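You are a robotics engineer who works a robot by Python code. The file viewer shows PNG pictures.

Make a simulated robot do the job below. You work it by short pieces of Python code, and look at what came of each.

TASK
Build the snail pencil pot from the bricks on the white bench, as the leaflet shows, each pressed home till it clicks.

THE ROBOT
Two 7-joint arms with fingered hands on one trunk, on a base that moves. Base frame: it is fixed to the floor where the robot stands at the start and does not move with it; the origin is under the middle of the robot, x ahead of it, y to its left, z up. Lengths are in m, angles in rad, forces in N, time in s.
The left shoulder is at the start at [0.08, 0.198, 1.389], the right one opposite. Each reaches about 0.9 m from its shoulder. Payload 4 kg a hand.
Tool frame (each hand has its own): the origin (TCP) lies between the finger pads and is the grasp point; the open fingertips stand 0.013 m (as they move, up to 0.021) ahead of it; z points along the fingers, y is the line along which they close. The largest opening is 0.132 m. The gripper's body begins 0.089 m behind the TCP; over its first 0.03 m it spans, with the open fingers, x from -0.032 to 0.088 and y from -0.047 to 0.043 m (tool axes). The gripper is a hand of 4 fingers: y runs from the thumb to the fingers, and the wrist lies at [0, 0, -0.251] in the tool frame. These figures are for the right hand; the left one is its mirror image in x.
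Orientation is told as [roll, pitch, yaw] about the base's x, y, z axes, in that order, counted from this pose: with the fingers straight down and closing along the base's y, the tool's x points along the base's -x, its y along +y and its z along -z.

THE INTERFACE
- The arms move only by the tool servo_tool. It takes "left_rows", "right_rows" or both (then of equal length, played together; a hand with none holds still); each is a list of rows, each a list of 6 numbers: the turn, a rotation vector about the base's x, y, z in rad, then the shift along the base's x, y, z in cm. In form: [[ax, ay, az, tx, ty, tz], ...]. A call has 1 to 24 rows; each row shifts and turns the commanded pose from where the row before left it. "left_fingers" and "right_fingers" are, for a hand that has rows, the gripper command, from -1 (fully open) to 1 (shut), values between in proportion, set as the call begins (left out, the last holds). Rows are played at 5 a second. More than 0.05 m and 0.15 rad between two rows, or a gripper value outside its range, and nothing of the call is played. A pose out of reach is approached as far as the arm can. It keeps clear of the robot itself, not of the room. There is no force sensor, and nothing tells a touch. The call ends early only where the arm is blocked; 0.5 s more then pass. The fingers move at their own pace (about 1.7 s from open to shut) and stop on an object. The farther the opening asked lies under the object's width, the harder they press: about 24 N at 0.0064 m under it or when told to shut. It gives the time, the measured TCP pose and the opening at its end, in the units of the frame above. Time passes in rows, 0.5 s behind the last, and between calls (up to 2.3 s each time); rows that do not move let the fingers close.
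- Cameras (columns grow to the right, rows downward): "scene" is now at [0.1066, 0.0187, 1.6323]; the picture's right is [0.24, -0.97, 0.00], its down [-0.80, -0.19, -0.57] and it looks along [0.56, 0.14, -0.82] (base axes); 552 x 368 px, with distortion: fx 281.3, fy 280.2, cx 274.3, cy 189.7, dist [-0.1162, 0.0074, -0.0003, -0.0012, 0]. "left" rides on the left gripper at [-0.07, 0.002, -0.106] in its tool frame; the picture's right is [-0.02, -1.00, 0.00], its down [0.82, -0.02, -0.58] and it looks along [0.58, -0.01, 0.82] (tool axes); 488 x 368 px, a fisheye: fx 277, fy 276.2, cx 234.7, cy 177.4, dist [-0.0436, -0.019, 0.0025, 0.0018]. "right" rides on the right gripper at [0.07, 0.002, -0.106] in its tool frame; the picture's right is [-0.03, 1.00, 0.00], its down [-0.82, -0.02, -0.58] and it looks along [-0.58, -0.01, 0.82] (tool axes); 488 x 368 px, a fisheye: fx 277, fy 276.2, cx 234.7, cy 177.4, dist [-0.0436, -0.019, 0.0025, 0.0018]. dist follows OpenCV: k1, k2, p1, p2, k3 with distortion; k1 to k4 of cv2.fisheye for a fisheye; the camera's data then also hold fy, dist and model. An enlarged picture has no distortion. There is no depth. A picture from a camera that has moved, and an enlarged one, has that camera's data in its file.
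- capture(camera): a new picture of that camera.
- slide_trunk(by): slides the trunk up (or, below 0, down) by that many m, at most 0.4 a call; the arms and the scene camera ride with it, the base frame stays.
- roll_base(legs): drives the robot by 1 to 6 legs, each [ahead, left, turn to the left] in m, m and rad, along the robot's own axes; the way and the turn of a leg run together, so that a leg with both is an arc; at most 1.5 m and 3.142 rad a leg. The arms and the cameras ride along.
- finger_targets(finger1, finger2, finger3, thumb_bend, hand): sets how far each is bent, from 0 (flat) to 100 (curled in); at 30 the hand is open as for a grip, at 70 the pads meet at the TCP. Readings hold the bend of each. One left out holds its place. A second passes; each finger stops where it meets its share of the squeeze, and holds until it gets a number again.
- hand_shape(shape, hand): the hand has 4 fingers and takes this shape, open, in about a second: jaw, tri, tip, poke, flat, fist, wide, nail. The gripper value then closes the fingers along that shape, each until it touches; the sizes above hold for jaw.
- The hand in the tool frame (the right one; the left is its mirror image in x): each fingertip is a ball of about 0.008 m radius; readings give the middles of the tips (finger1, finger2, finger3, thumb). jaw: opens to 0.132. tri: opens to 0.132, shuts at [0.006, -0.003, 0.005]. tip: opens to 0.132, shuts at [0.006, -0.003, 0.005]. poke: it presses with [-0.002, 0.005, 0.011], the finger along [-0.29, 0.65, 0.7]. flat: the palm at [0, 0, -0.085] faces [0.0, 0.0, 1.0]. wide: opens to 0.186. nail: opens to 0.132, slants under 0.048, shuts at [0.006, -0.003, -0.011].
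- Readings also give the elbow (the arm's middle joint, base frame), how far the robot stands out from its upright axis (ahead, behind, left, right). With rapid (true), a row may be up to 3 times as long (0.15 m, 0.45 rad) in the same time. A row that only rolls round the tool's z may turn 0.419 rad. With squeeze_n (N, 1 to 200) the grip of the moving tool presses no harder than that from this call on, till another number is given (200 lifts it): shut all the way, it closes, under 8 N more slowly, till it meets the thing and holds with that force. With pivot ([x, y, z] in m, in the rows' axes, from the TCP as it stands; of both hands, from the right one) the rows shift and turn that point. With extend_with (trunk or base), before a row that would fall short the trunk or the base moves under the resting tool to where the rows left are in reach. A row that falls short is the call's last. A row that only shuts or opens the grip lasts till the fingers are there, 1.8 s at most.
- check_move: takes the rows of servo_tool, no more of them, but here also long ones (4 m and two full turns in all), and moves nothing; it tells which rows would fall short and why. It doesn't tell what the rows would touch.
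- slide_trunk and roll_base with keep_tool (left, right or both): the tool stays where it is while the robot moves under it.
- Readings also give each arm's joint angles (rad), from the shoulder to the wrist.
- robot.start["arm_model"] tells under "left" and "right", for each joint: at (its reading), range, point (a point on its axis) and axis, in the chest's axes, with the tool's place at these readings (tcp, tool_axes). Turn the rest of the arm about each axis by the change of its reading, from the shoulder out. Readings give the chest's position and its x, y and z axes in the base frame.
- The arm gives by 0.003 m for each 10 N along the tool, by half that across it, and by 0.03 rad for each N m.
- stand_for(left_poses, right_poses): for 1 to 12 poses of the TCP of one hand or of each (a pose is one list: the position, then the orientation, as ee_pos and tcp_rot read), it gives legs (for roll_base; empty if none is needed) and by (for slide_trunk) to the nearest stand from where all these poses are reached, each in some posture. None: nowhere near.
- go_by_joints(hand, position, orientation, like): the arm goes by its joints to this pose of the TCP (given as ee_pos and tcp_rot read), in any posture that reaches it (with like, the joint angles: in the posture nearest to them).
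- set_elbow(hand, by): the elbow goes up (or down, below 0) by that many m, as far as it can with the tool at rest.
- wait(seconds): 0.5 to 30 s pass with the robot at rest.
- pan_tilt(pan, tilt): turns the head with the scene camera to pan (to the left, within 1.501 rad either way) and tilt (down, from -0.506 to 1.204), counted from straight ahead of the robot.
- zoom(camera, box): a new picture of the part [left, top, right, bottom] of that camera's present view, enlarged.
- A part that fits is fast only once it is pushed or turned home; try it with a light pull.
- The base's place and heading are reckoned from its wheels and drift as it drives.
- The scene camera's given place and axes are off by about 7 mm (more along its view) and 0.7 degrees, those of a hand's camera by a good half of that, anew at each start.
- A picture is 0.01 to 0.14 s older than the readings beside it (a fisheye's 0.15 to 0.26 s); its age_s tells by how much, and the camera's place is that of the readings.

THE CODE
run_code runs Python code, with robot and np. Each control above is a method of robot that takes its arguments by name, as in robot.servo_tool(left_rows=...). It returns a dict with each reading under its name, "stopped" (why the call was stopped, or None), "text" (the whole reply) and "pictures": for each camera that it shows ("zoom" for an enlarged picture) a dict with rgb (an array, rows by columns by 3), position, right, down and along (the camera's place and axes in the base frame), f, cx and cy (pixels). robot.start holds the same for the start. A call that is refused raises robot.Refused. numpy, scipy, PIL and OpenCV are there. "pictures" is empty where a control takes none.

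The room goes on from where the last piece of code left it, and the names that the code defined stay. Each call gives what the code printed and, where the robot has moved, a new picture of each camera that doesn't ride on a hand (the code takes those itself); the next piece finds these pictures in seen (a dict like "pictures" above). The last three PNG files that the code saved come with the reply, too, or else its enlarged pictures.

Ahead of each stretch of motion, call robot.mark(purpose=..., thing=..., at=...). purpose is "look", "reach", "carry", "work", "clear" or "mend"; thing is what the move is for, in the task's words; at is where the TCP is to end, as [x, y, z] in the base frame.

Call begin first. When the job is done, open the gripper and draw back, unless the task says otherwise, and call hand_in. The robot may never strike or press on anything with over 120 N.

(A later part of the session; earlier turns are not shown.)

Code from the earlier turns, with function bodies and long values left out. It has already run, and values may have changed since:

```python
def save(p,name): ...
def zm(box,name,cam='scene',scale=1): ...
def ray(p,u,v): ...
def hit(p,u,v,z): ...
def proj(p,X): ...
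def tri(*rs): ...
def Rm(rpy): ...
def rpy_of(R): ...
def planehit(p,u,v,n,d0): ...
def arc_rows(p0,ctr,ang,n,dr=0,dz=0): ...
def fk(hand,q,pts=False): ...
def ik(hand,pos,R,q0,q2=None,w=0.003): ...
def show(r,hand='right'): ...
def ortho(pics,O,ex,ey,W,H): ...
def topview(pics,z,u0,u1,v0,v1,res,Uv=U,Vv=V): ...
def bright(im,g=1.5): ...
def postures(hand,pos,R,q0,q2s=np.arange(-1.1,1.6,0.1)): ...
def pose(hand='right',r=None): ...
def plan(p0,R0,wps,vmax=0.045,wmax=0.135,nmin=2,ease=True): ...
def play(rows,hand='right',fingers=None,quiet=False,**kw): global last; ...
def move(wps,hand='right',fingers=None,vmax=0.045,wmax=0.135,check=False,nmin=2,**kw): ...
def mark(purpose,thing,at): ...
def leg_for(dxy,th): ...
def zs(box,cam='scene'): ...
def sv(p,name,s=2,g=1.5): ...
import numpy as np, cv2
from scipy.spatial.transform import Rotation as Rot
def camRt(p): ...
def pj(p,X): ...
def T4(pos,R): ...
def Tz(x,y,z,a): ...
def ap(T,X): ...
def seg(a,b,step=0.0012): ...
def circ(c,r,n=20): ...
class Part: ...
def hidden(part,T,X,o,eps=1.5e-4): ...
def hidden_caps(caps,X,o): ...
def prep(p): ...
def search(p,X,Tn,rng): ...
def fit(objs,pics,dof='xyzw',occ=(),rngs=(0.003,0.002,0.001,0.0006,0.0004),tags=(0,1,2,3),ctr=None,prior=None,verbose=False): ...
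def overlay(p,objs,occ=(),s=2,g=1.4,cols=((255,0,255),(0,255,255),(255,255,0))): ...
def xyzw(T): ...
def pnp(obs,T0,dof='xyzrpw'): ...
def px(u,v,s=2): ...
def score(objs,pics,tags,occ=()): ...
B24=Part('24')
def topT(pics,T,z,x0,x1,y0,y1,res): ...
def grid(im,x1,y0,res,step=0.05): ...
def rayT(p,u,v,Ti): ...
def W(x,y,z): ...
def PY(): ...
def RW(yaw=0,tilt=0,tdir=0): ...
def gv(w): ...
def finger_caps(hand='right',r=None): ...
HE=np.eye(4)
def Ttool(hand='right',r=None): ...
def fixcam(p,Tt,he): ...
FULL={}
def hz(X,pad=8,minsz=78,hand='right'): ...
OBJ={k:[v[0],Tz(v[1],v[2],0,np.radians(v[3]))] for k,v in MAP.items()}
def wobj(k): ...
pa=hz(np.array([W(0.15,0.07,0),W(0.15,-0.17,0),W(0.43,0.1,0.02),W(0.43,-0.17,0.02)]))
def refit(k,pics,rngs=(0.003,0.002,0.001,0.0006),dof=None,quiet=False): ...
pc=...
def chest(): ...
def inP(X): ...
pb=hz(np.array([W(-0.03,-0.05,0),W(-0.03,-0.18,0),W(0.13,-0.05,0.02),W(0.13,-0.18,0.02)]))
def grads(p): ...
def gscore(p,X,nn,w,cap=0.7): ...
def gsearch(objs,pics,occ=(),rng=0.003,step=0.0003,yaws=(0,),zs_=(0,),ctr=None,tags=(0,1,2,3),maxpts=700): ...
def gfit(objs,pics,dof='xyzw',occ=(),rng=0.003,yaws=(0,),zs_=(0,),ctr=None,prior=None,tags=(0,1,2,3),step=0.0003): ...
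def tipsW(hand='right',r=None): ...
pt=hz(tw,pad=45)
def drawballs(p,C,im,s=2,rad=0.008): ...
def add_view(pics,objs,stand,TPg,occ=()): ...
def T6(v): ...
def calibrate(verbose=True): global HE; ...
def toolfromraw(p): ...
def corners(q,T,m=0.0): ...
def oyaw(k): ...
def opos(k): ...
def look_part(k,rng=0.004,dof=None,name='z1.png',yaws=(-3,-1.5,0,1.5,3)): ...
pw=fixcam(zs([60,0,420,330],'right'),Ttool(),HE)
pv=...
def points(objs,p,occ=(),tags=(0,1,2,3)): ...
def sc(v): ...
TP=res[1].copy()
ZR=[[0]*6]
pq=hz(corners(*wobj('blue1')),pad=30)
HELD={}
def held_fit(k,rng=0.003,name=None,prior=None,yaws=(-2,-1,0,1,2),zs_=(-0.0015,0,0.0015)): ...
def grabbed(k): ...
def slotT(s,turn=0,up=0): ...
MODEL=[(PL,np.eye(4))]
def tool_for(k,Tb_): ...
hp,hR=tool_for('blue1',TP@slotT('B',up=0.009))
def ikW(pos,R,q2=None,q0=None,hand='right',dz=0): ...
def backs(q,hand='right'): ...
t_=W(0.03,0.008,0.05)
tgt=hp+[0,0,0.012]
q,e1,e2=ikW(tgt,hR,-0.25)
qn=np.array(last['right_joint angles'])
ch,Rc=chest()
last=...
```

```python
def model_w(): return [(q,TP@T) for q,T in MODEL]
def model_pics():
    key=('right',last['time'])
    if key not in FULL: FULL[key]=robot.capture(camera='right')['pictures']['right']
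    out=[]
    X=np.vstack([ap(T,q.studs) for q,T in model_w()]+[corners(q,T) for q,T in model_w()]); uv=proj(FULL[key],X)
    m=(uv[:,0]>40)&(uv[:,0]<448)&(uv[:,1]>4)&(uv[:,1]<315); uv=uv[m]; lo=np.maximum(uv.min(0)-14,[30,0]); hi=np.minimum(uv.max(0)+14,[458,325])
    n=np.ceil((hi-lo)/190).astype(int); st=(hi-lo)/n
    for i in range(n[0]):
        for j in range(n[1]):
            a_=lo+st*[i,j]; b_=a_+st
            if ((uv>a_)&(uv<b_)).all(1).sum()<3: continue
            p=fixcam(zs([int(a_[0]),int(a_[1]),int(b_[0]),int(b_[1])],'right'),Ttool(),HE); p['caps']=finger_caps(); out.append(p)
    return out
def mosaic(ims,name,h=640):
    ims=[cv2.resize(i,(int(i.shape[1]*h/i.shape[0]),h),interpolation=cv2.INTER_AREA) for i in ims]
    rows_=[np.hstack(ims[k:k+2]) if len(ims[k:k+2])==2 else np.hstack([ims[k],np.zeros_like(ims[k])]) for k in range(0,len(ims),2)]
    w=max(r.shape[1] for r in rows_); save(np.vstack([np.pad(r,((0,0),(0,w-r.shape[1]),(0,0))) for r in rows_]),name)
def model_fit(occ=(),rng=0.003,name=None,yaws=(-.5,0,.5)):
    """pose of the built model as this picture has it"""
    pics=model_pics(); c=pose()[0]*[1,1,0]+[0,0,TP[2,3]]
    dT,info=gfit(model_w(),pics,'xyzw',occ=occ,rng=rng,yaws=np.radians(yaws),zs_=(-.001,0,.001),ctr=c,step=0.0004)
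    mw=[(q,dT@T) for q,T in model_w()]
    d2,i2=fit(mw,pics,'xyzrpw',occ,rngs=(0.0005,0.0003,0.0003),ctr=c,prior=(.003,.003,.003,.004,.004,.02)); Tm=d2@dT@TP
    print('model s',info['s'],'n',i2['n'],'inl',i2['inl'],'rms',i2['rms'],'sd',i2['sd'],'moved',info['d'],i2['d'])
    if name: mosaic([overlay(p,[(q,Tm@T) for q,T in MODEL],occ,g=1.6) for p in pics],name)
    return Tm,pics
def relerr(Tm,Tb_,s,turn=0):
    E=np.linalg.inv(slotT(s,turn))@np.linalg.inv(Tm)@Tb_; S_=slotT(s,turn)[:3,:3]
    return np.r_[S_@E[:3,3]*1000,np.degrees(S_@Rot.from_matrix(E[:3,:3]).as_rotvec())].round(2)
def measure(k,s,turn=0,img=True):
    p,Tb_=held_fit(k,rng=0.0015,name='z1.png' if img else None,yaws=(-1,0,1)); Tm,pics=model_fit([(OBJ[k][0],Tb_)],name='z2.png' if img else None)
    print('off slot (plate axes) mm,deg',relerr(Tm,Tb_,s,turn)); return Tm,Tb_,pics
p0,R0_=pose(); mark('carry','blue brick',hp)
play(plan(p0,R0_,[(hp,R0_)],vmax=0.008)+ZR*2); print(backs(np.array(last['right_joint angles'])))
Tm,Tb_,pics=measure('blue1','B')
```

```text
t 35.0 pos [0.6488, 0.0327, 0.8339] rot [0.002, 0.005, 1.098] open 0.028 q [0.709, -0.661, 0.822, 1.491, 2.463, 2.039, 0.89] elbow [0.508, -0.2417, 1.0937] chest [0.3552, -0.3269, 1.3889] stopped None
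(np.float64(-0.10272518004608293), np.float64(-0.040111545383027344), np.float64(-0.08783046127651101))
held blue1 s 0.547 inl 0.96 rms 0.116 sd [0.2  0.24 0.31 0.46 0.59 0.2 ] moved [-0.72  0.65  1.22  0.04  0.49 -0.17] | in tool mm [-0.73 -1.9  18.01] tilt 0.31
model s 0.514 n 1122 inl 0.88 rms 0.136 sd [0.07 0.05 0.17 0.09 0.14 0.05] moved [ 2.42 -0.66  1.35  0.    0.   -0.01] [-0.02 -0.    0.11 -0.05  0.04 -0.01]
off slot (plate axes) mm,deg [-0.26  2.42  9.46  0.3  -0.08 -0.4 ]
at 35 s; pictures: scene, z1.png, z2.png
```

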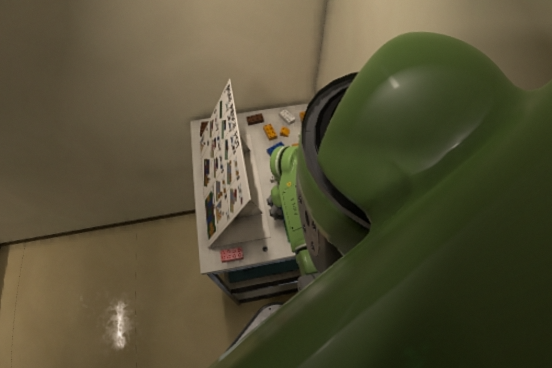

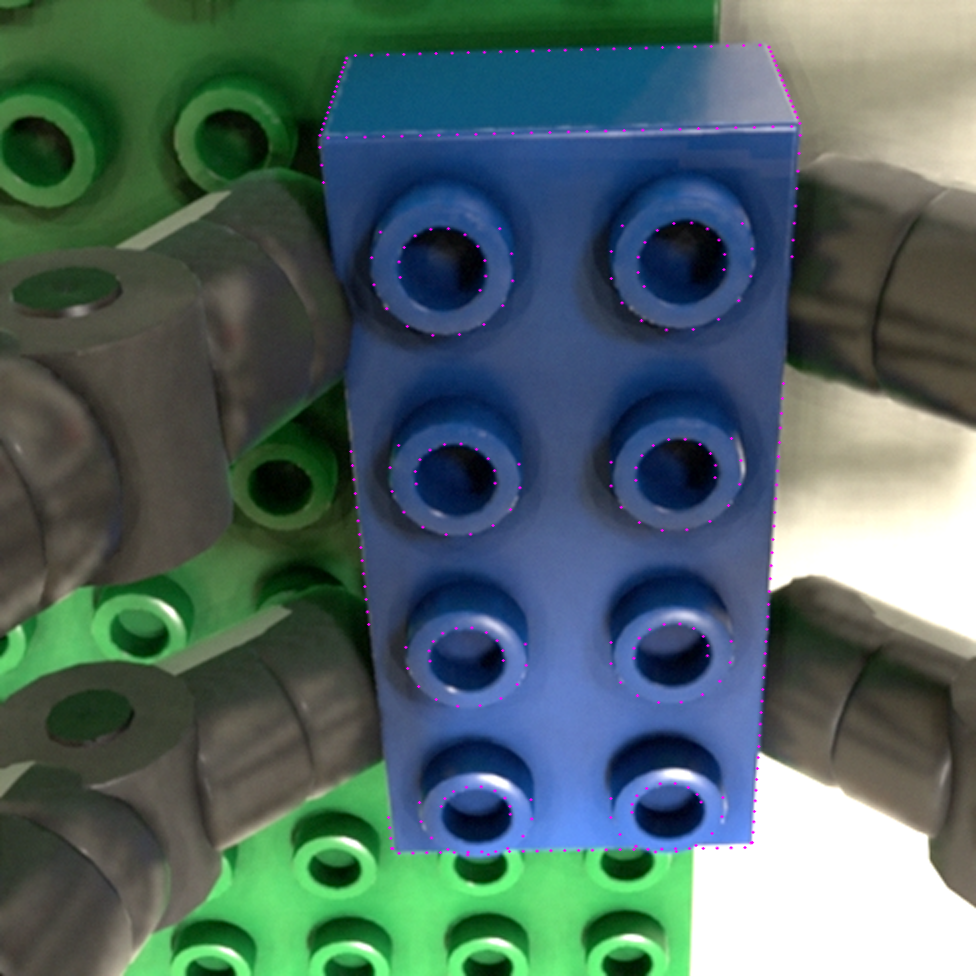

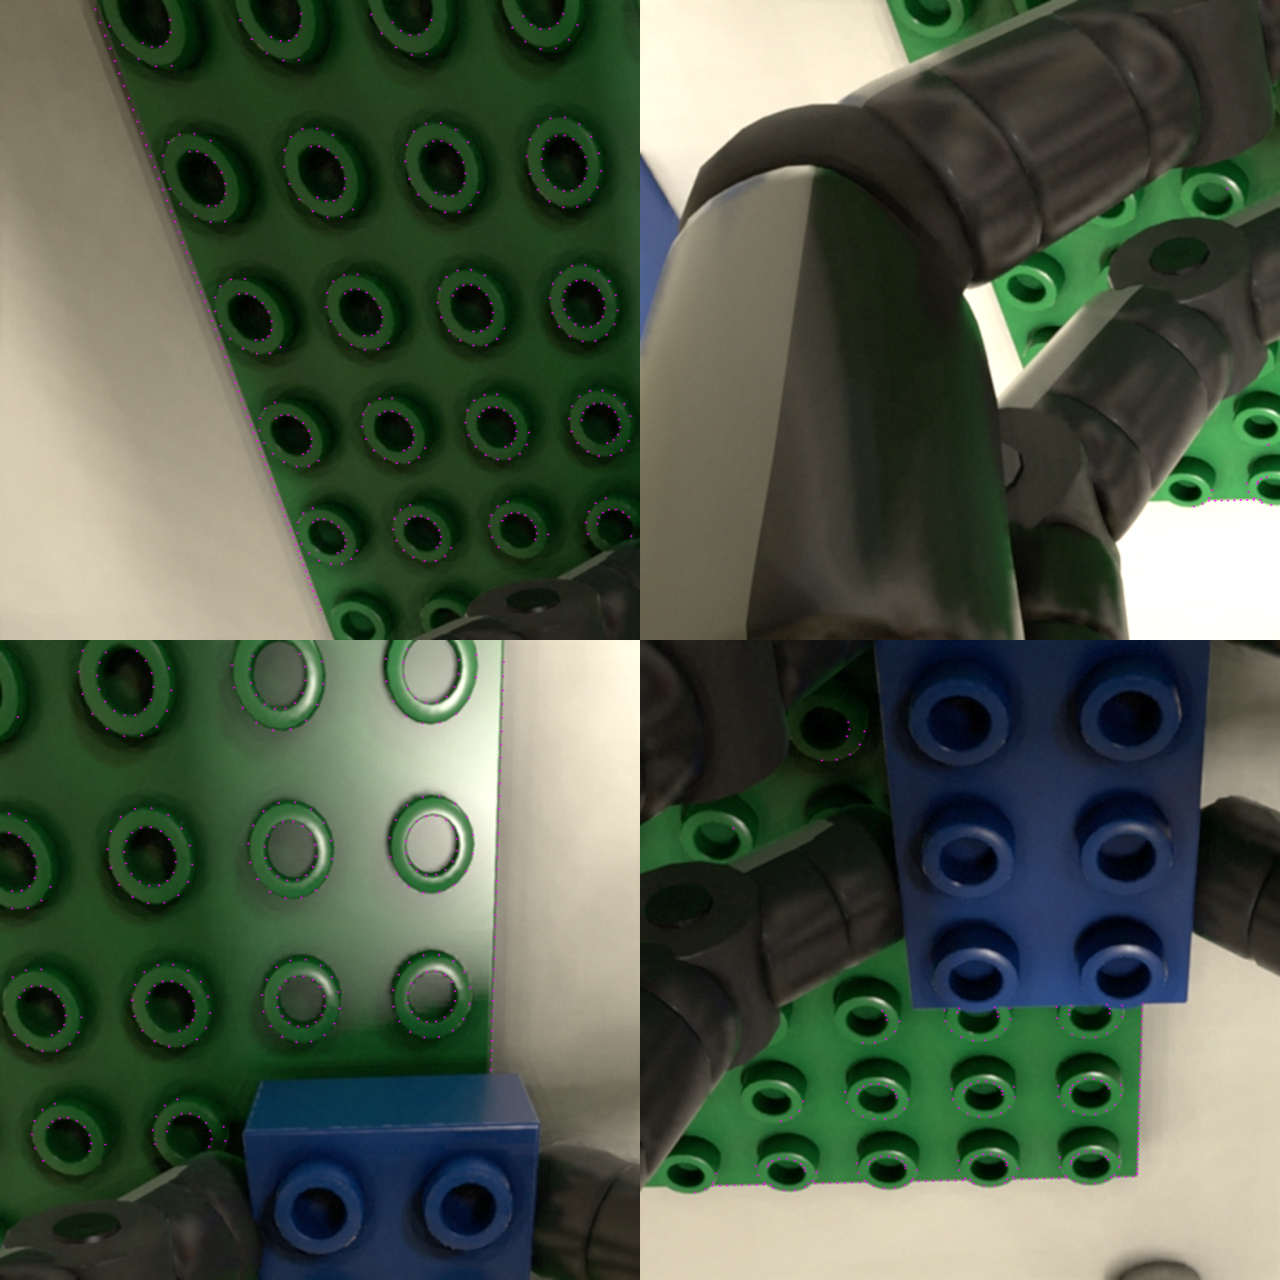

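```python
def tool_to(Tm,Tb_,s,up,turn=0,dxy=(0,0)):
    T=Tm@Tz(dxy[0],dxy[1],0,0)@slotT(s,turn,up)@np.linalg.inv(Tb_)@Ttool(); return T[:3,3],T[:3,:3]
def rows_via(ps):
    p0,R0_=pose(); rows=[]
    for p_,R_ in ps:
        rows.append([*Rot.from_matrix(R_@R0_.T).as_rotvec().round(5),*((p_-p0)*100).round(4)]); p0,R0_=p_,R_
    return [list(map(float,r)) for r in rows]
add_view(pics,MODEL,1,Tm,occ=[(B24,Tb_)])
ps=[tool_to(Tm,Tb_,'B',u) for u in (0.0075,0.006,0.004,0.002)]
mark('carry','blue brick',ps[-1][0]); play(rows_via(ps)+ZR*2)
TP=Tz(*xyzw(Tm))
Tm,Tb_,pics=measure('blue1','B')
```

```text
t 36.3 pos [0.6503, 0.0322, 0.8276] rot [0.001, 0.004, 1.106] open 0.0279 q [0.716, -0.651, 0.805, 1.482, 2.477, 2.011, 0.888] elbow [0.507, -0.2386, 1.0937] chest [0.3539, -0.3276, 1.389] stopped None
held blue1 s 0.557 inl 0.98 rms 0.116 sd [0.21 0.24 0.32 0.45 0.6  0.2 ] moved [-0.07 -0.76 -0.87 -0.02  0.06  0.02] | in tool mm [-0.03 -2.17 18.89] tilt 0.3
model s 0.517 n 1129 inl 0.91 rms 0.137 sd [0.06 0.05 0.16 0.1  0.15 0.04] moved [-0.21 -0.05 -1.22  0.    0.   -0.02] [-0.01 -0.    0.05 -0.05  0.02 -0.01]
off slot (plate axes) mm,deg [-0.57  0.38  3.47  0.3  -0.08  0.11]
at 36 s; pictures: scene, z1.png, z2.png
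```

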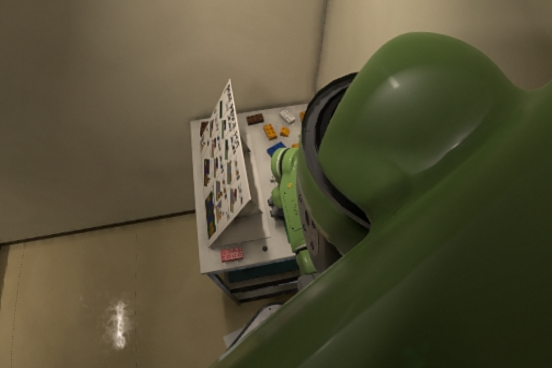

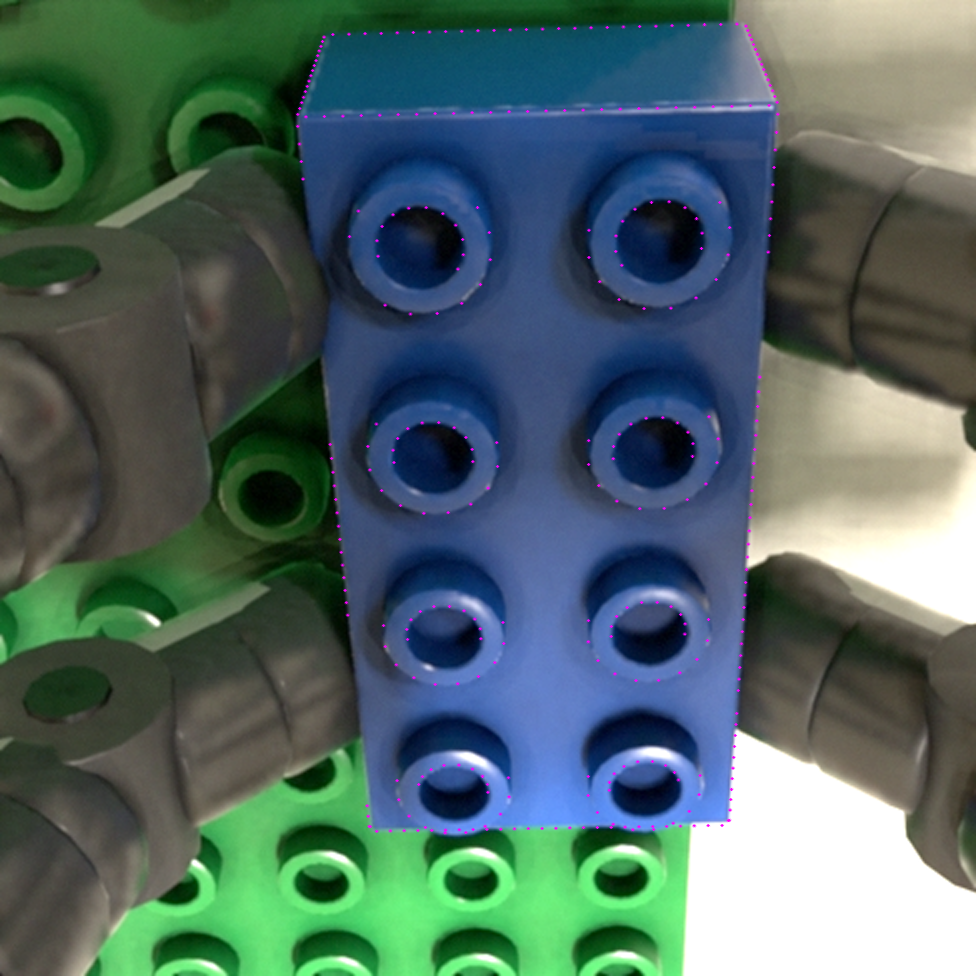

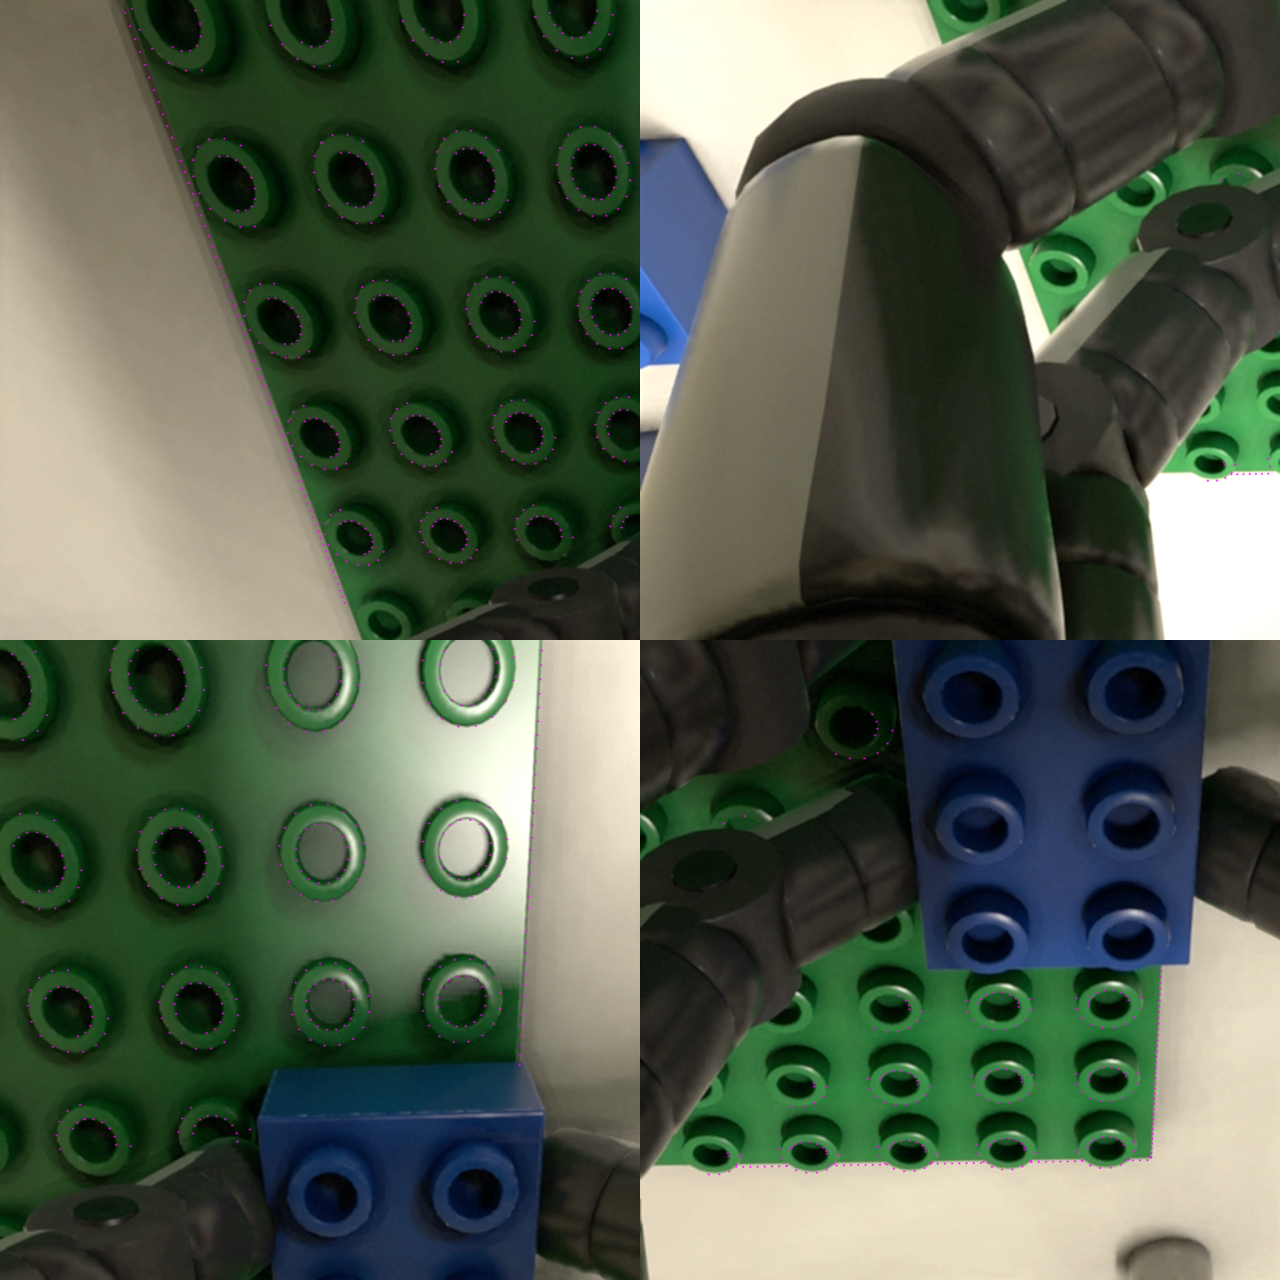

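```python
allp=[pt,pa,pb,pc[0],pv[0],pq,pw,pics[0]]
Cs=[np.linalg.inv(x['Tt'])@T4(camRt(x['raw'])[1],camRt(x['raw'])[0].T) for x in allp]
print(np.array([np.r_[c[:3,3]*1000,np.degrees(Rot.from_matrix(c[:3,:3]@Cs[0][:3,:3].T).as_rotvec())] for c in Cs]))
CM=T4(np.mean([c[:3,3] for c in Cs],0),Rot.from_matrix([c[:3,:3] for c in Cs]).mean().as_matrix())
def fixcam(p,Tt,he):
    q=dict(p); q['raw']=p.get('raw',{k:p[k] for k in('right','down','along','position')}); q['Tt']=Tt; C=Tt@he@CM
    q.update(right=C[:3,0],down=C[:3,1],along=C[:3,2],position=C[:3,3]); return q
ps=[tool_to(Tm,Tb_,'B',u) for u in (0.003,0.001,-0.001,-0.003,-0.0045)]
mark('work','blue brick',ps[-1][0]); z0=pose()[0][2]; play(rows_via(ps)+ZR*2); print('went',pose()[0][2]-z0,'asked',ps[-1][0][2]-z0)
Tm,Tb_,pics=measure('blue1','B')
```

```text
[[  68.5112    2.5256 -106.8259   -0.       -0.        0.    ]
 [  69.6508    1.1873 -106.5622    0.0792    0.187    -0.1045]
 [  68.5112    2.5256 -106.8259   -0.       -0.        0.    ]
 [  68.5112    2.5256 -106.8259   -0.       -0.        0.    ]
 [  68.6449    1.9895 -107.1463   -0.0286   -0.0298    0.0558]
 [  69.4396   -0.2008 -107.1573    0.0314   -0.176     0.0934]
 [  69.0358    2.8114 -107.177    -0.0117   -0.0217    0.1649]
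 [  69.4303   -0.1519 -106.2233   -0.1035    0.0765   -0.0237]]
t 37.8 pos [0.6507, 0.032, 0.825] rot [-0.006, 0.008, 1.105] open 0.0287 q [0.709, -0.637, 0.798, 1.468, 2.471, 2.009, 0.895] elbow [0.5132, -0.2388, 1.0943] chest [0.3534, -0.3309, 1.3881] stopped None
went -0.0026000000000000467 asked -0.007981849776254268
held blue1 s 0.566 inl 0.96 rms 0.109 sd [0.22 0.26 0.32 0.5  0.63 0.22] moved [-1.13  0.97  1.53 -0.27 -0.19 -0.05] | in tool mm [-0.38 -0.74 17.35] tilt 0.53
model s 0.525 n 1117 inl 0.87 rms 0.138 sd [0.06 0.06 0.16 0.1  0.14 0.05] moved [-1.5  -0.13 -1.26  0.    0.    0.02] [-0.02 -0.    0.07 -0.04  0.03 -0.01]
off slot (plate axes) mm,deg [ 0.37  0.12  2.44 -0.4   0.3  -0.04]
at 38 s; pictures: scene, z1.png, z2.png
```

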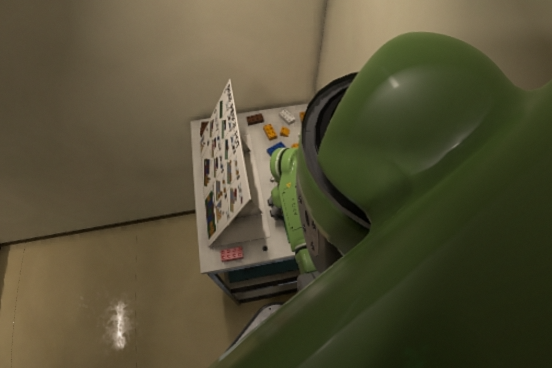

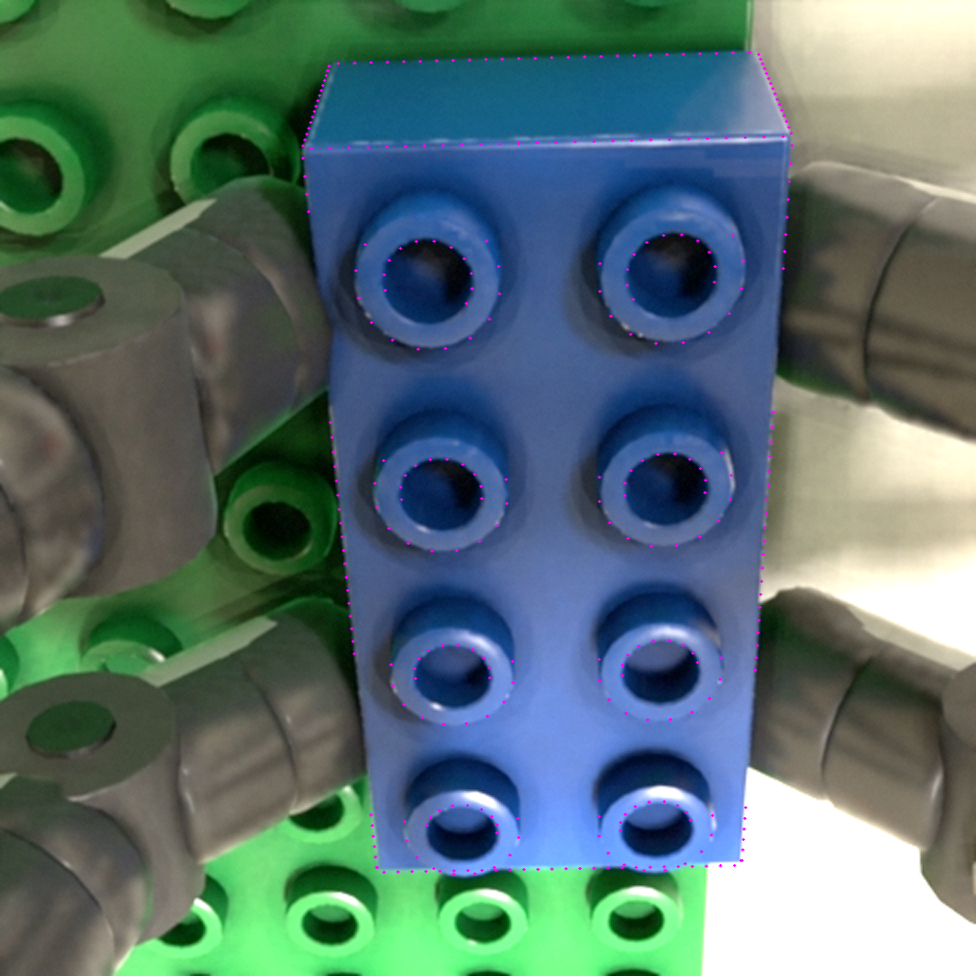

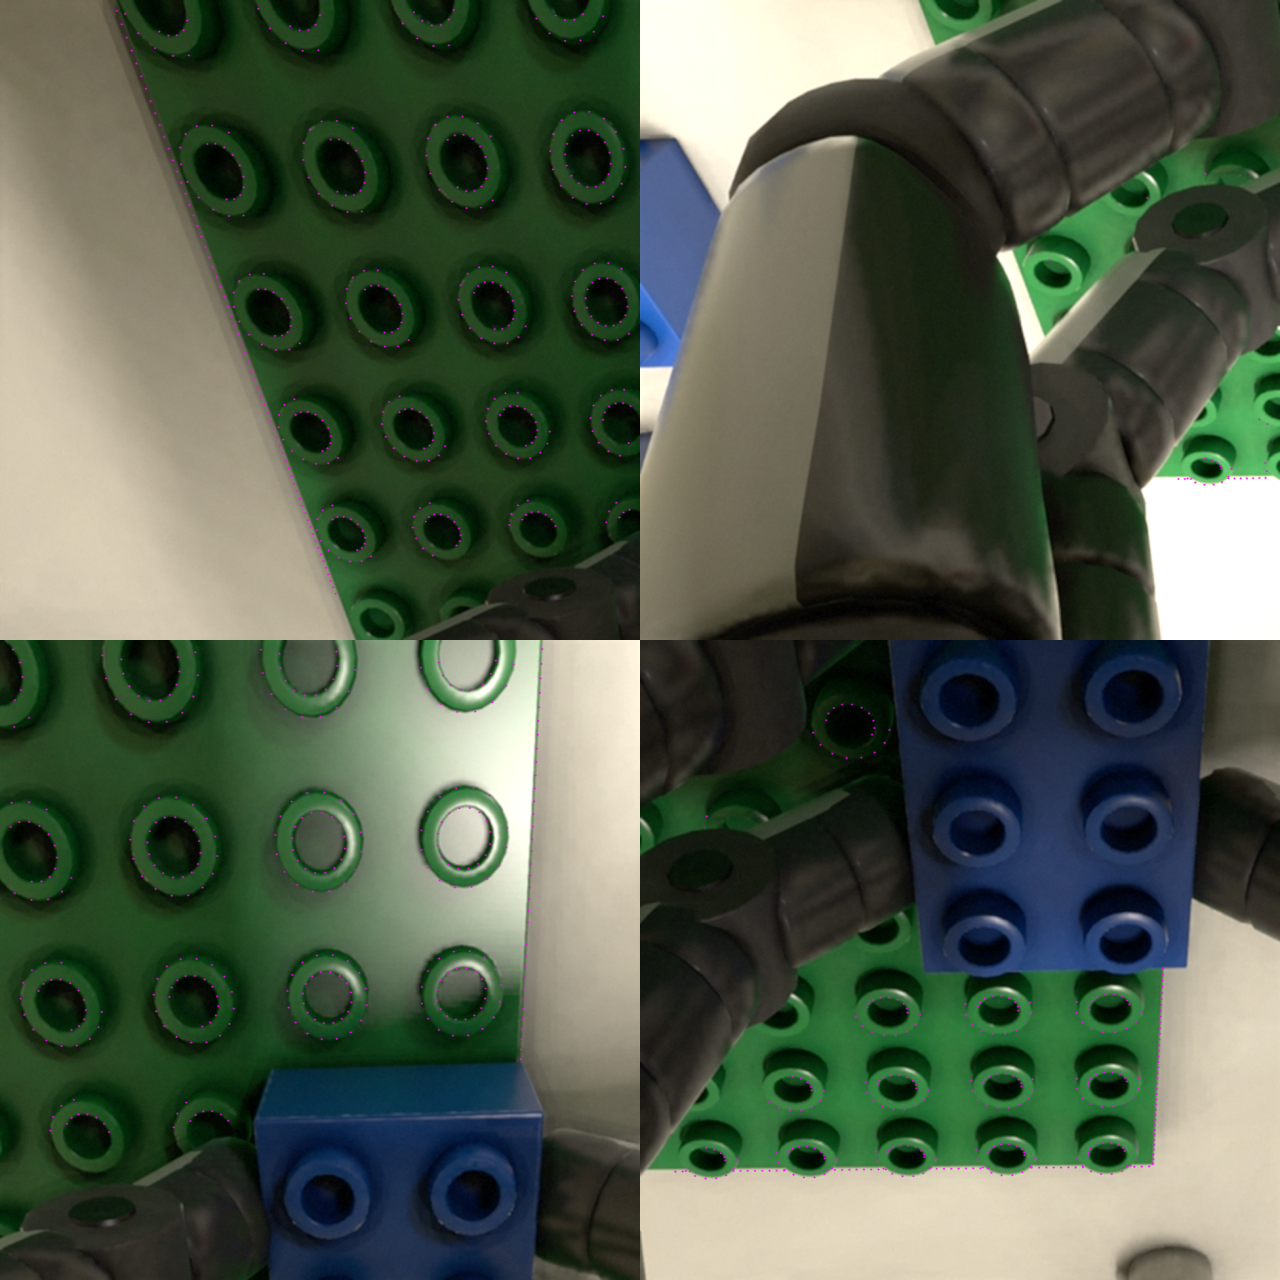

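```python
def down(mm,n=3,hand='right'): return [[0,0,0,0,0,-mm/10/n]]*n
z0=pose()[0][2]; mark('work','blue brick',pose()[0]-[0,0,0.0025]); play(down(6)+ZR*2); print('went',pose()[0][2]-z0)
Tm,Tb_,pics=measure('blue1','B',img=False); print(last['right_fingertips'])
sv(hz(corners(B24,Tb_),pad=30),'z1.png',2,1.8)
```

```text
t 38.9 pos [0.651, 0.0323, 0.824] rot [-0.008, 0.009, 1.106] open 0.0294 q [0.709, -0.627, 0.791, 1.459, 2.473, 2.0, 0.901] elbow [0.5129, -0.2352, 1.0921] chest [0.3524, -0.3314, 1.3899] stopped None
went -0.0010000000000000009
held blue1 s 0.528 inl 0.93 rms 0.129 sd [0.22 0.27 0.34 0.51 0.68 0.21] moved [-0.19 -0.14  0.38 -0.88  0.24 -0.01] | in tool mm [-0.17 -0.64 16.97] tilt 1.48
model s 0.515 n 1113 inl 0.84 rms 0.139 sd [0.06 0.06 0.16 0.1  0.14 0.05] moved [-1.3   0.07  0.15  0.    0.    0.1 ] [-0.02 -0.01  0.08 -0.05  0.03 -0.01]
off slot (plate axes) mm,deg [ 0.29  0.14  0.4  -0.69  1.25 -0.06]
[[0.0175, 0.0207, 0.004], [-0.0183, 0.0213, 0.0041], [-0.0173, -0.0203, 0.0038], [0.0196, -0.0206, 0.0045]]
at 39 s; pictures: scene, z1.png
```

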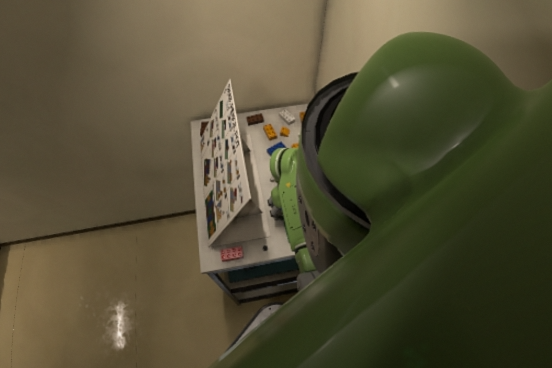

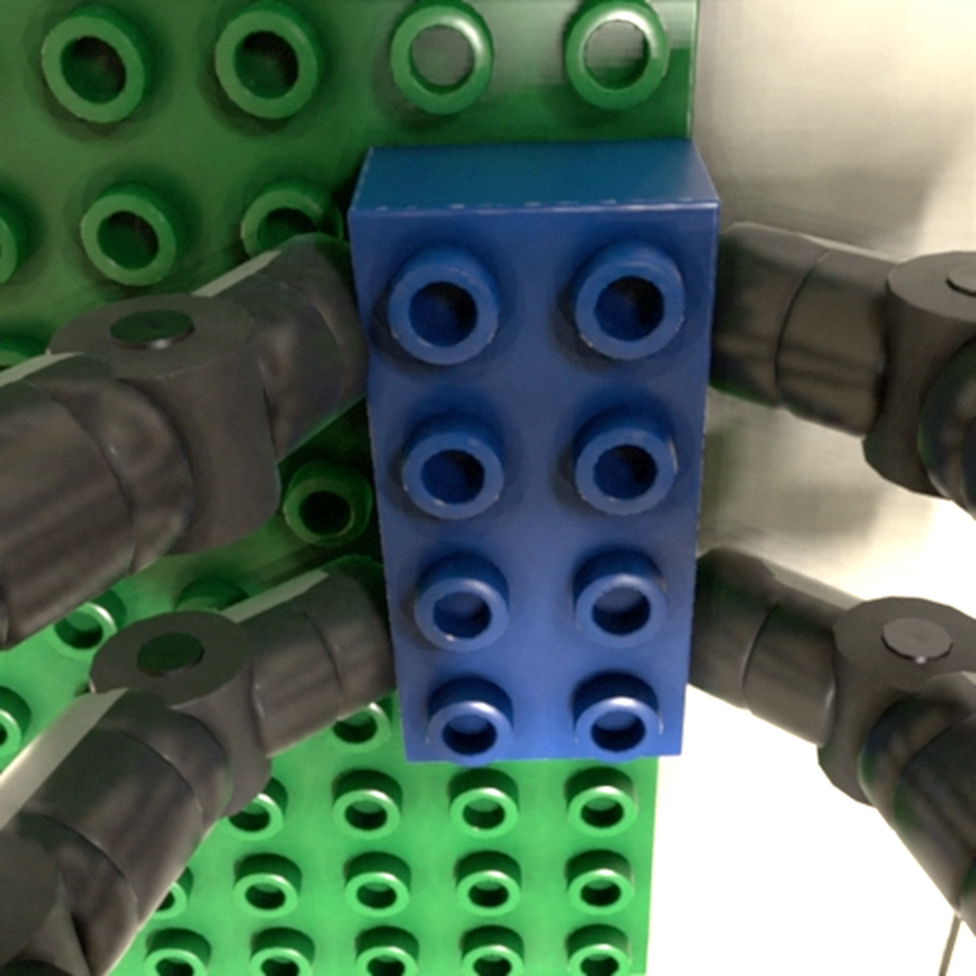

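```python
z0=pose()[0][2]; play(down(4,2)+ZR*2); print('went',pose()[0][2]-z0)
Tm,Tb_,pics=measure('blue1','B',img=True); print(last['right_fingertips'])
```

```text
t 39.8 pos [0.6511, 0.0323, 0.8236] rot [-0.012, 0.003, 1.107] open 0.0301 q [0.705, -0.623, 0.787, 1.457, 2.471, 1.997, 0.906] elbow [0.5143, -0.2386, 1.092] chest [0.3516, -0.3332, 1.388] stopped None
went -0.00039999999999995595
held blue1 s 0.527 inl 0.92 rms 0.125 sd [0.23 0.26 0.34 0.49 0.68 0.21] moved [-0.14  0.04  0.21 -0.09 -0.05  0.05] | in tool mm [-0.15 -0.5  16.76] tilt 1.44
model s 0.521 n 1107 inl 0.89 rms 0.135 sd [0.06 0.05 0.16 0.09 0.13 0.05] moved [-1.29  0.16  0.31  0.    0.    0.16] [-0.01  0.    0.02 -0.05  0.03 -0.01]
off slot (plate axes) mm,deg [ 0.32  0.11  0.1  -1.02  0.96 -0.02]
[[0.0187, 0.0214, 0.0041], [-0.0183, 0.0213, 0.0041], [-0.0173, -0.0203, 0.0038], [0.0193, -0.0198, 0.0035]]
at 40 s; pictures: scene, z1.png, z2.png
```

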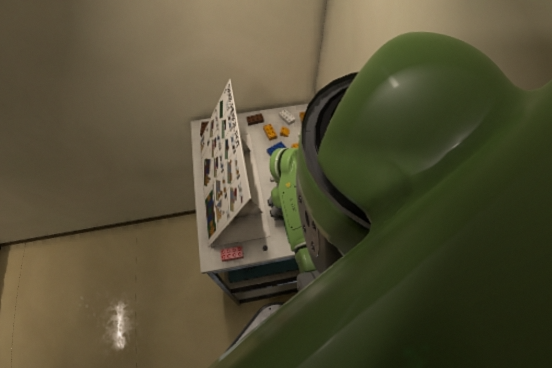

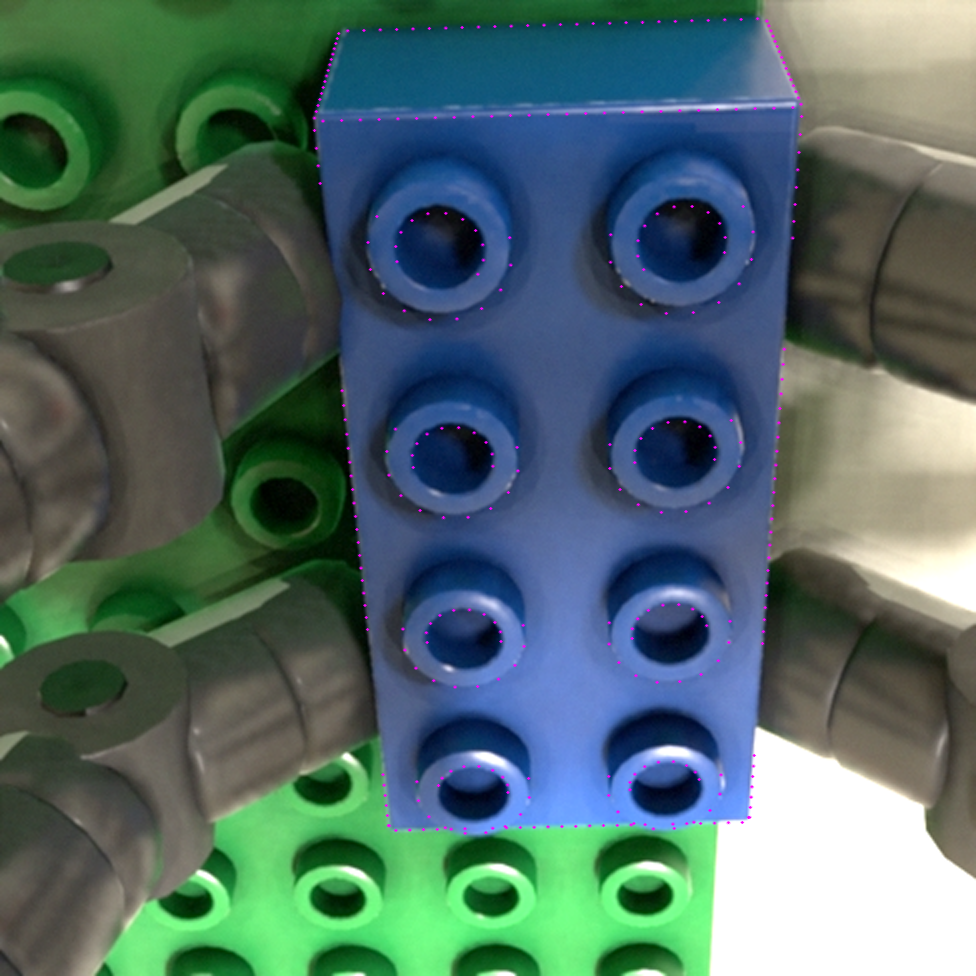

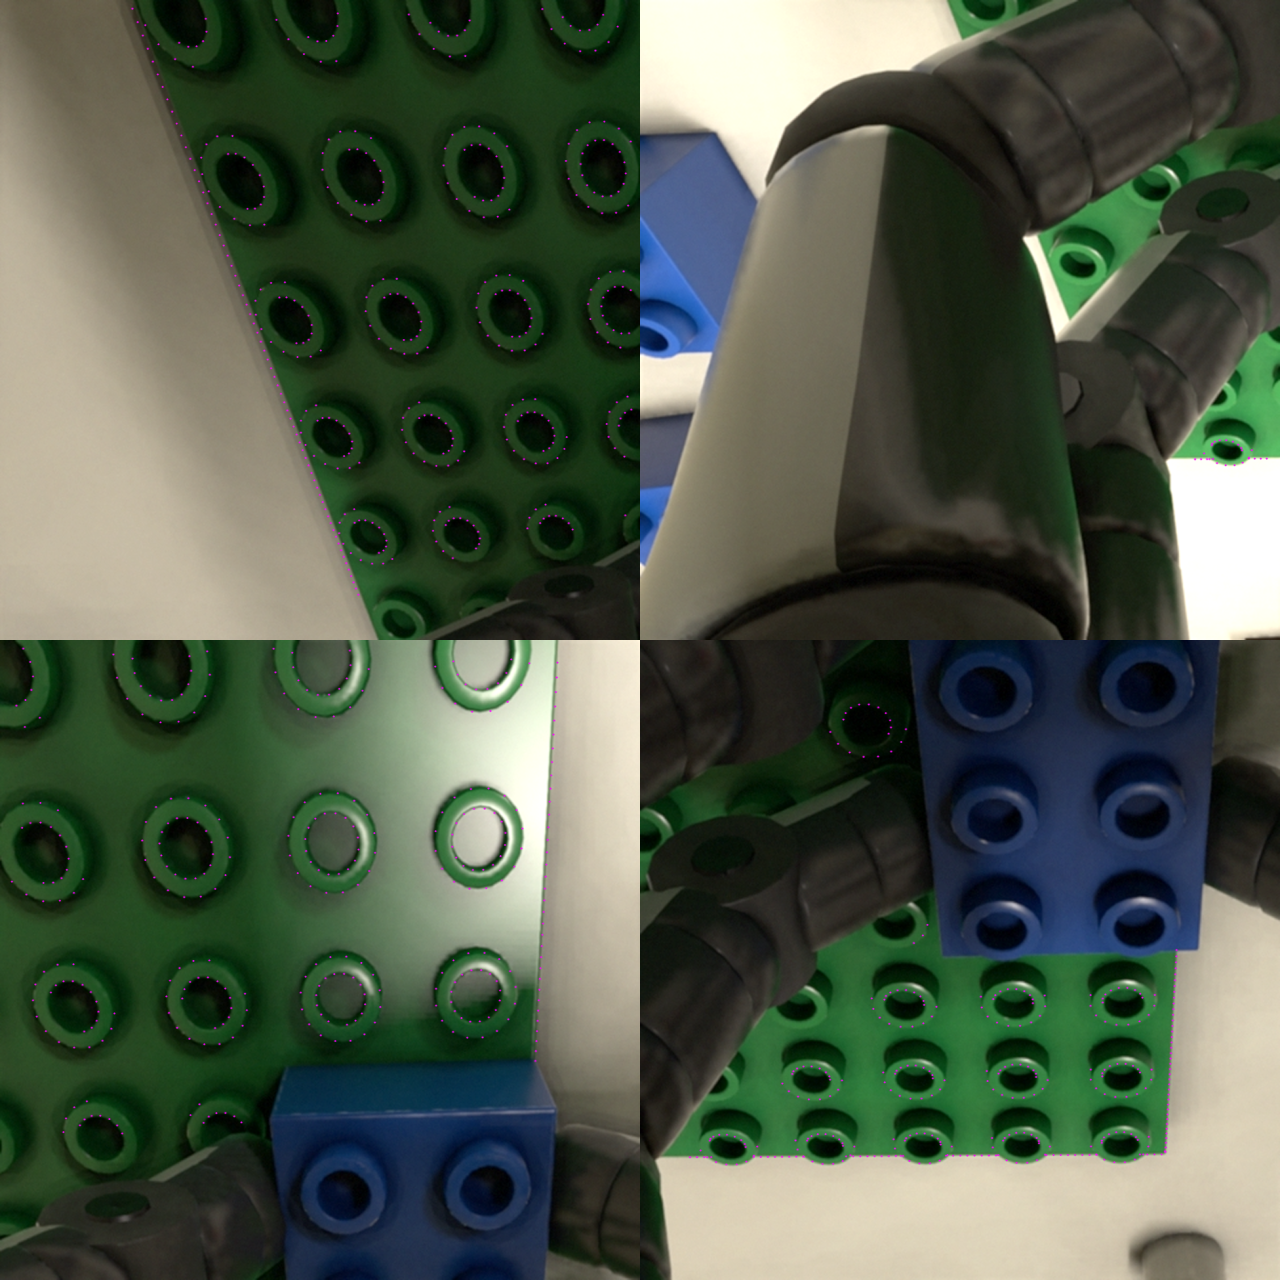

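```python
def score(objs,pics,occ=(),tags=(0,1,2,3)): return float(gsearch(objs,pics,occ,0,1,tags=tags,maxpts=5000)[1])
def best_fit(q,starts,pics,occ=(),dof='xyzrpw',prior=None,n=10,seed=0):
    rs=np.random.RandomState(seed); best=(-1,None,None)
    def tryit(T,r):
        nonlocal best
        d,i=fit([(q,T)],pics,dof,occ,rngs=r,prior=prior); T2=d@T; s=score([(q,T2)],pics,occ)
        if s>best[0]: best=(s,T2,i)
    for T in starts: tryit(T,(0.0005,0.0003,0.0003))
    for k in range(n):
        T=best[1]; c=ap(T,np.array([[0,0,q.h]]))[0]; v=c-np.array(pics[0]['position']); v/=np.linalg.norm(v)
        R=Rot.from_rotvec(rs.randn(3)*[.02,.02,.003]*('r' in dof)).as_matrix(); t=v*rs.randn()*0.0007+rs.randn(3)*0.0002
        tryit(T4(c+t-R@c,R)@T,(0.0005,0.0003,0.0003))
    return best
def held_fit(k,rng=0.003,name=None,prior=None,yaws=(-2,-1,0,1,2),zs_=(-0.0015,0,0.0015),extra=()):
    q=OBJ[k][0]; T0=Ttool()@HELD[k]; p=hz(corners(q,T0),pad=10); dof='xyzrp' if q.round else 'xyzrpw'
    d0,s=gsearch([(q,T0)],[p],rng=rng,yaws=(0,) if q.round else np.radians(yaws),zs_=zs_)
    s,T,i2=best_fit(q,[d0@T0,T0,*extra],[p],dof=dof,prior=prior)
    HELD[k]=np.linalg.inv(Ttool())@T
    print('held',k,'s %.3f'%s,'inl',i2['inl'],'rms',i2['rms'],'| in tool mm',(HELD[k][:3,3]*1000).round(2),'tilt',np.degrees(np.arccos(np.clip(T[2,2],-1,1))).round(2))
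    if name: save(overlay(p,[(q,T)],g=1.8),name)
    return p,T
p,T=held_fit('blue1',extra=[Tm@slotT('B')]); print(relerr(Tm,T,'B'),score([(B24,Tm@slotT('B'))],[p]))
z0=pose()[0][2]; mark('work','blue brick',pose()[0]+[0,0,0.0045]); play(down(-20,3)+ZR*2); print('went',pose()[0][2]-z0)
Tm,Tb_,pics=measure('blue1','B',img=True); print(inP(Tm[:3,3]),np.degrees(Rot.from_matrix(TP[:3,:3].T@Tm[:3,:3]).as_rotvec()))
```

```text
held blue1 s 0.548 inl 0.99 rms 0.104 | in tool mm [-0.16 -0.58 16.83] tilt 1.26
[ 0.33  0.02  0.04 -1.22  0.29 -0.04] 0.32428011311032806
t 41.0 pos [0.6495, 0.0324, 0.8291] rot [-0.005, 0.012, 1.106] open 0.03 q [0.709, -0.646, 0.808, 1.478, 2.459, 2.03, 0.885] elbow [0.5119, -0.2411, 1.0962] chest [0.3547, -0.3285, 1.3882] stopped None
went 0.005499999999999949
held blue1 s 0.551 inl 0.97 rms 0.106 | in tool mm [-0.49 -0.81 17.92] tilt 0.99
model s 0.277 n 1180 inl 0.73 rms 0.162 sd [0.07 0.09 0.2  0.11 0.15 0.05] moved [-2.13  2.22  1.29  0.    0.    0.32] [ 0.   -0.    0.01 -0.01 -0.    0.  ]
off slot (plate axes) mm,deg [-1.61 -0.26  3.47 -0.73  0.66 -0.14]
[0.0012 0.0029 0.0013] [-0.0056  0.0053  0.327 ]
at 41 s; pictures: scene, z1.png, z2.png
```

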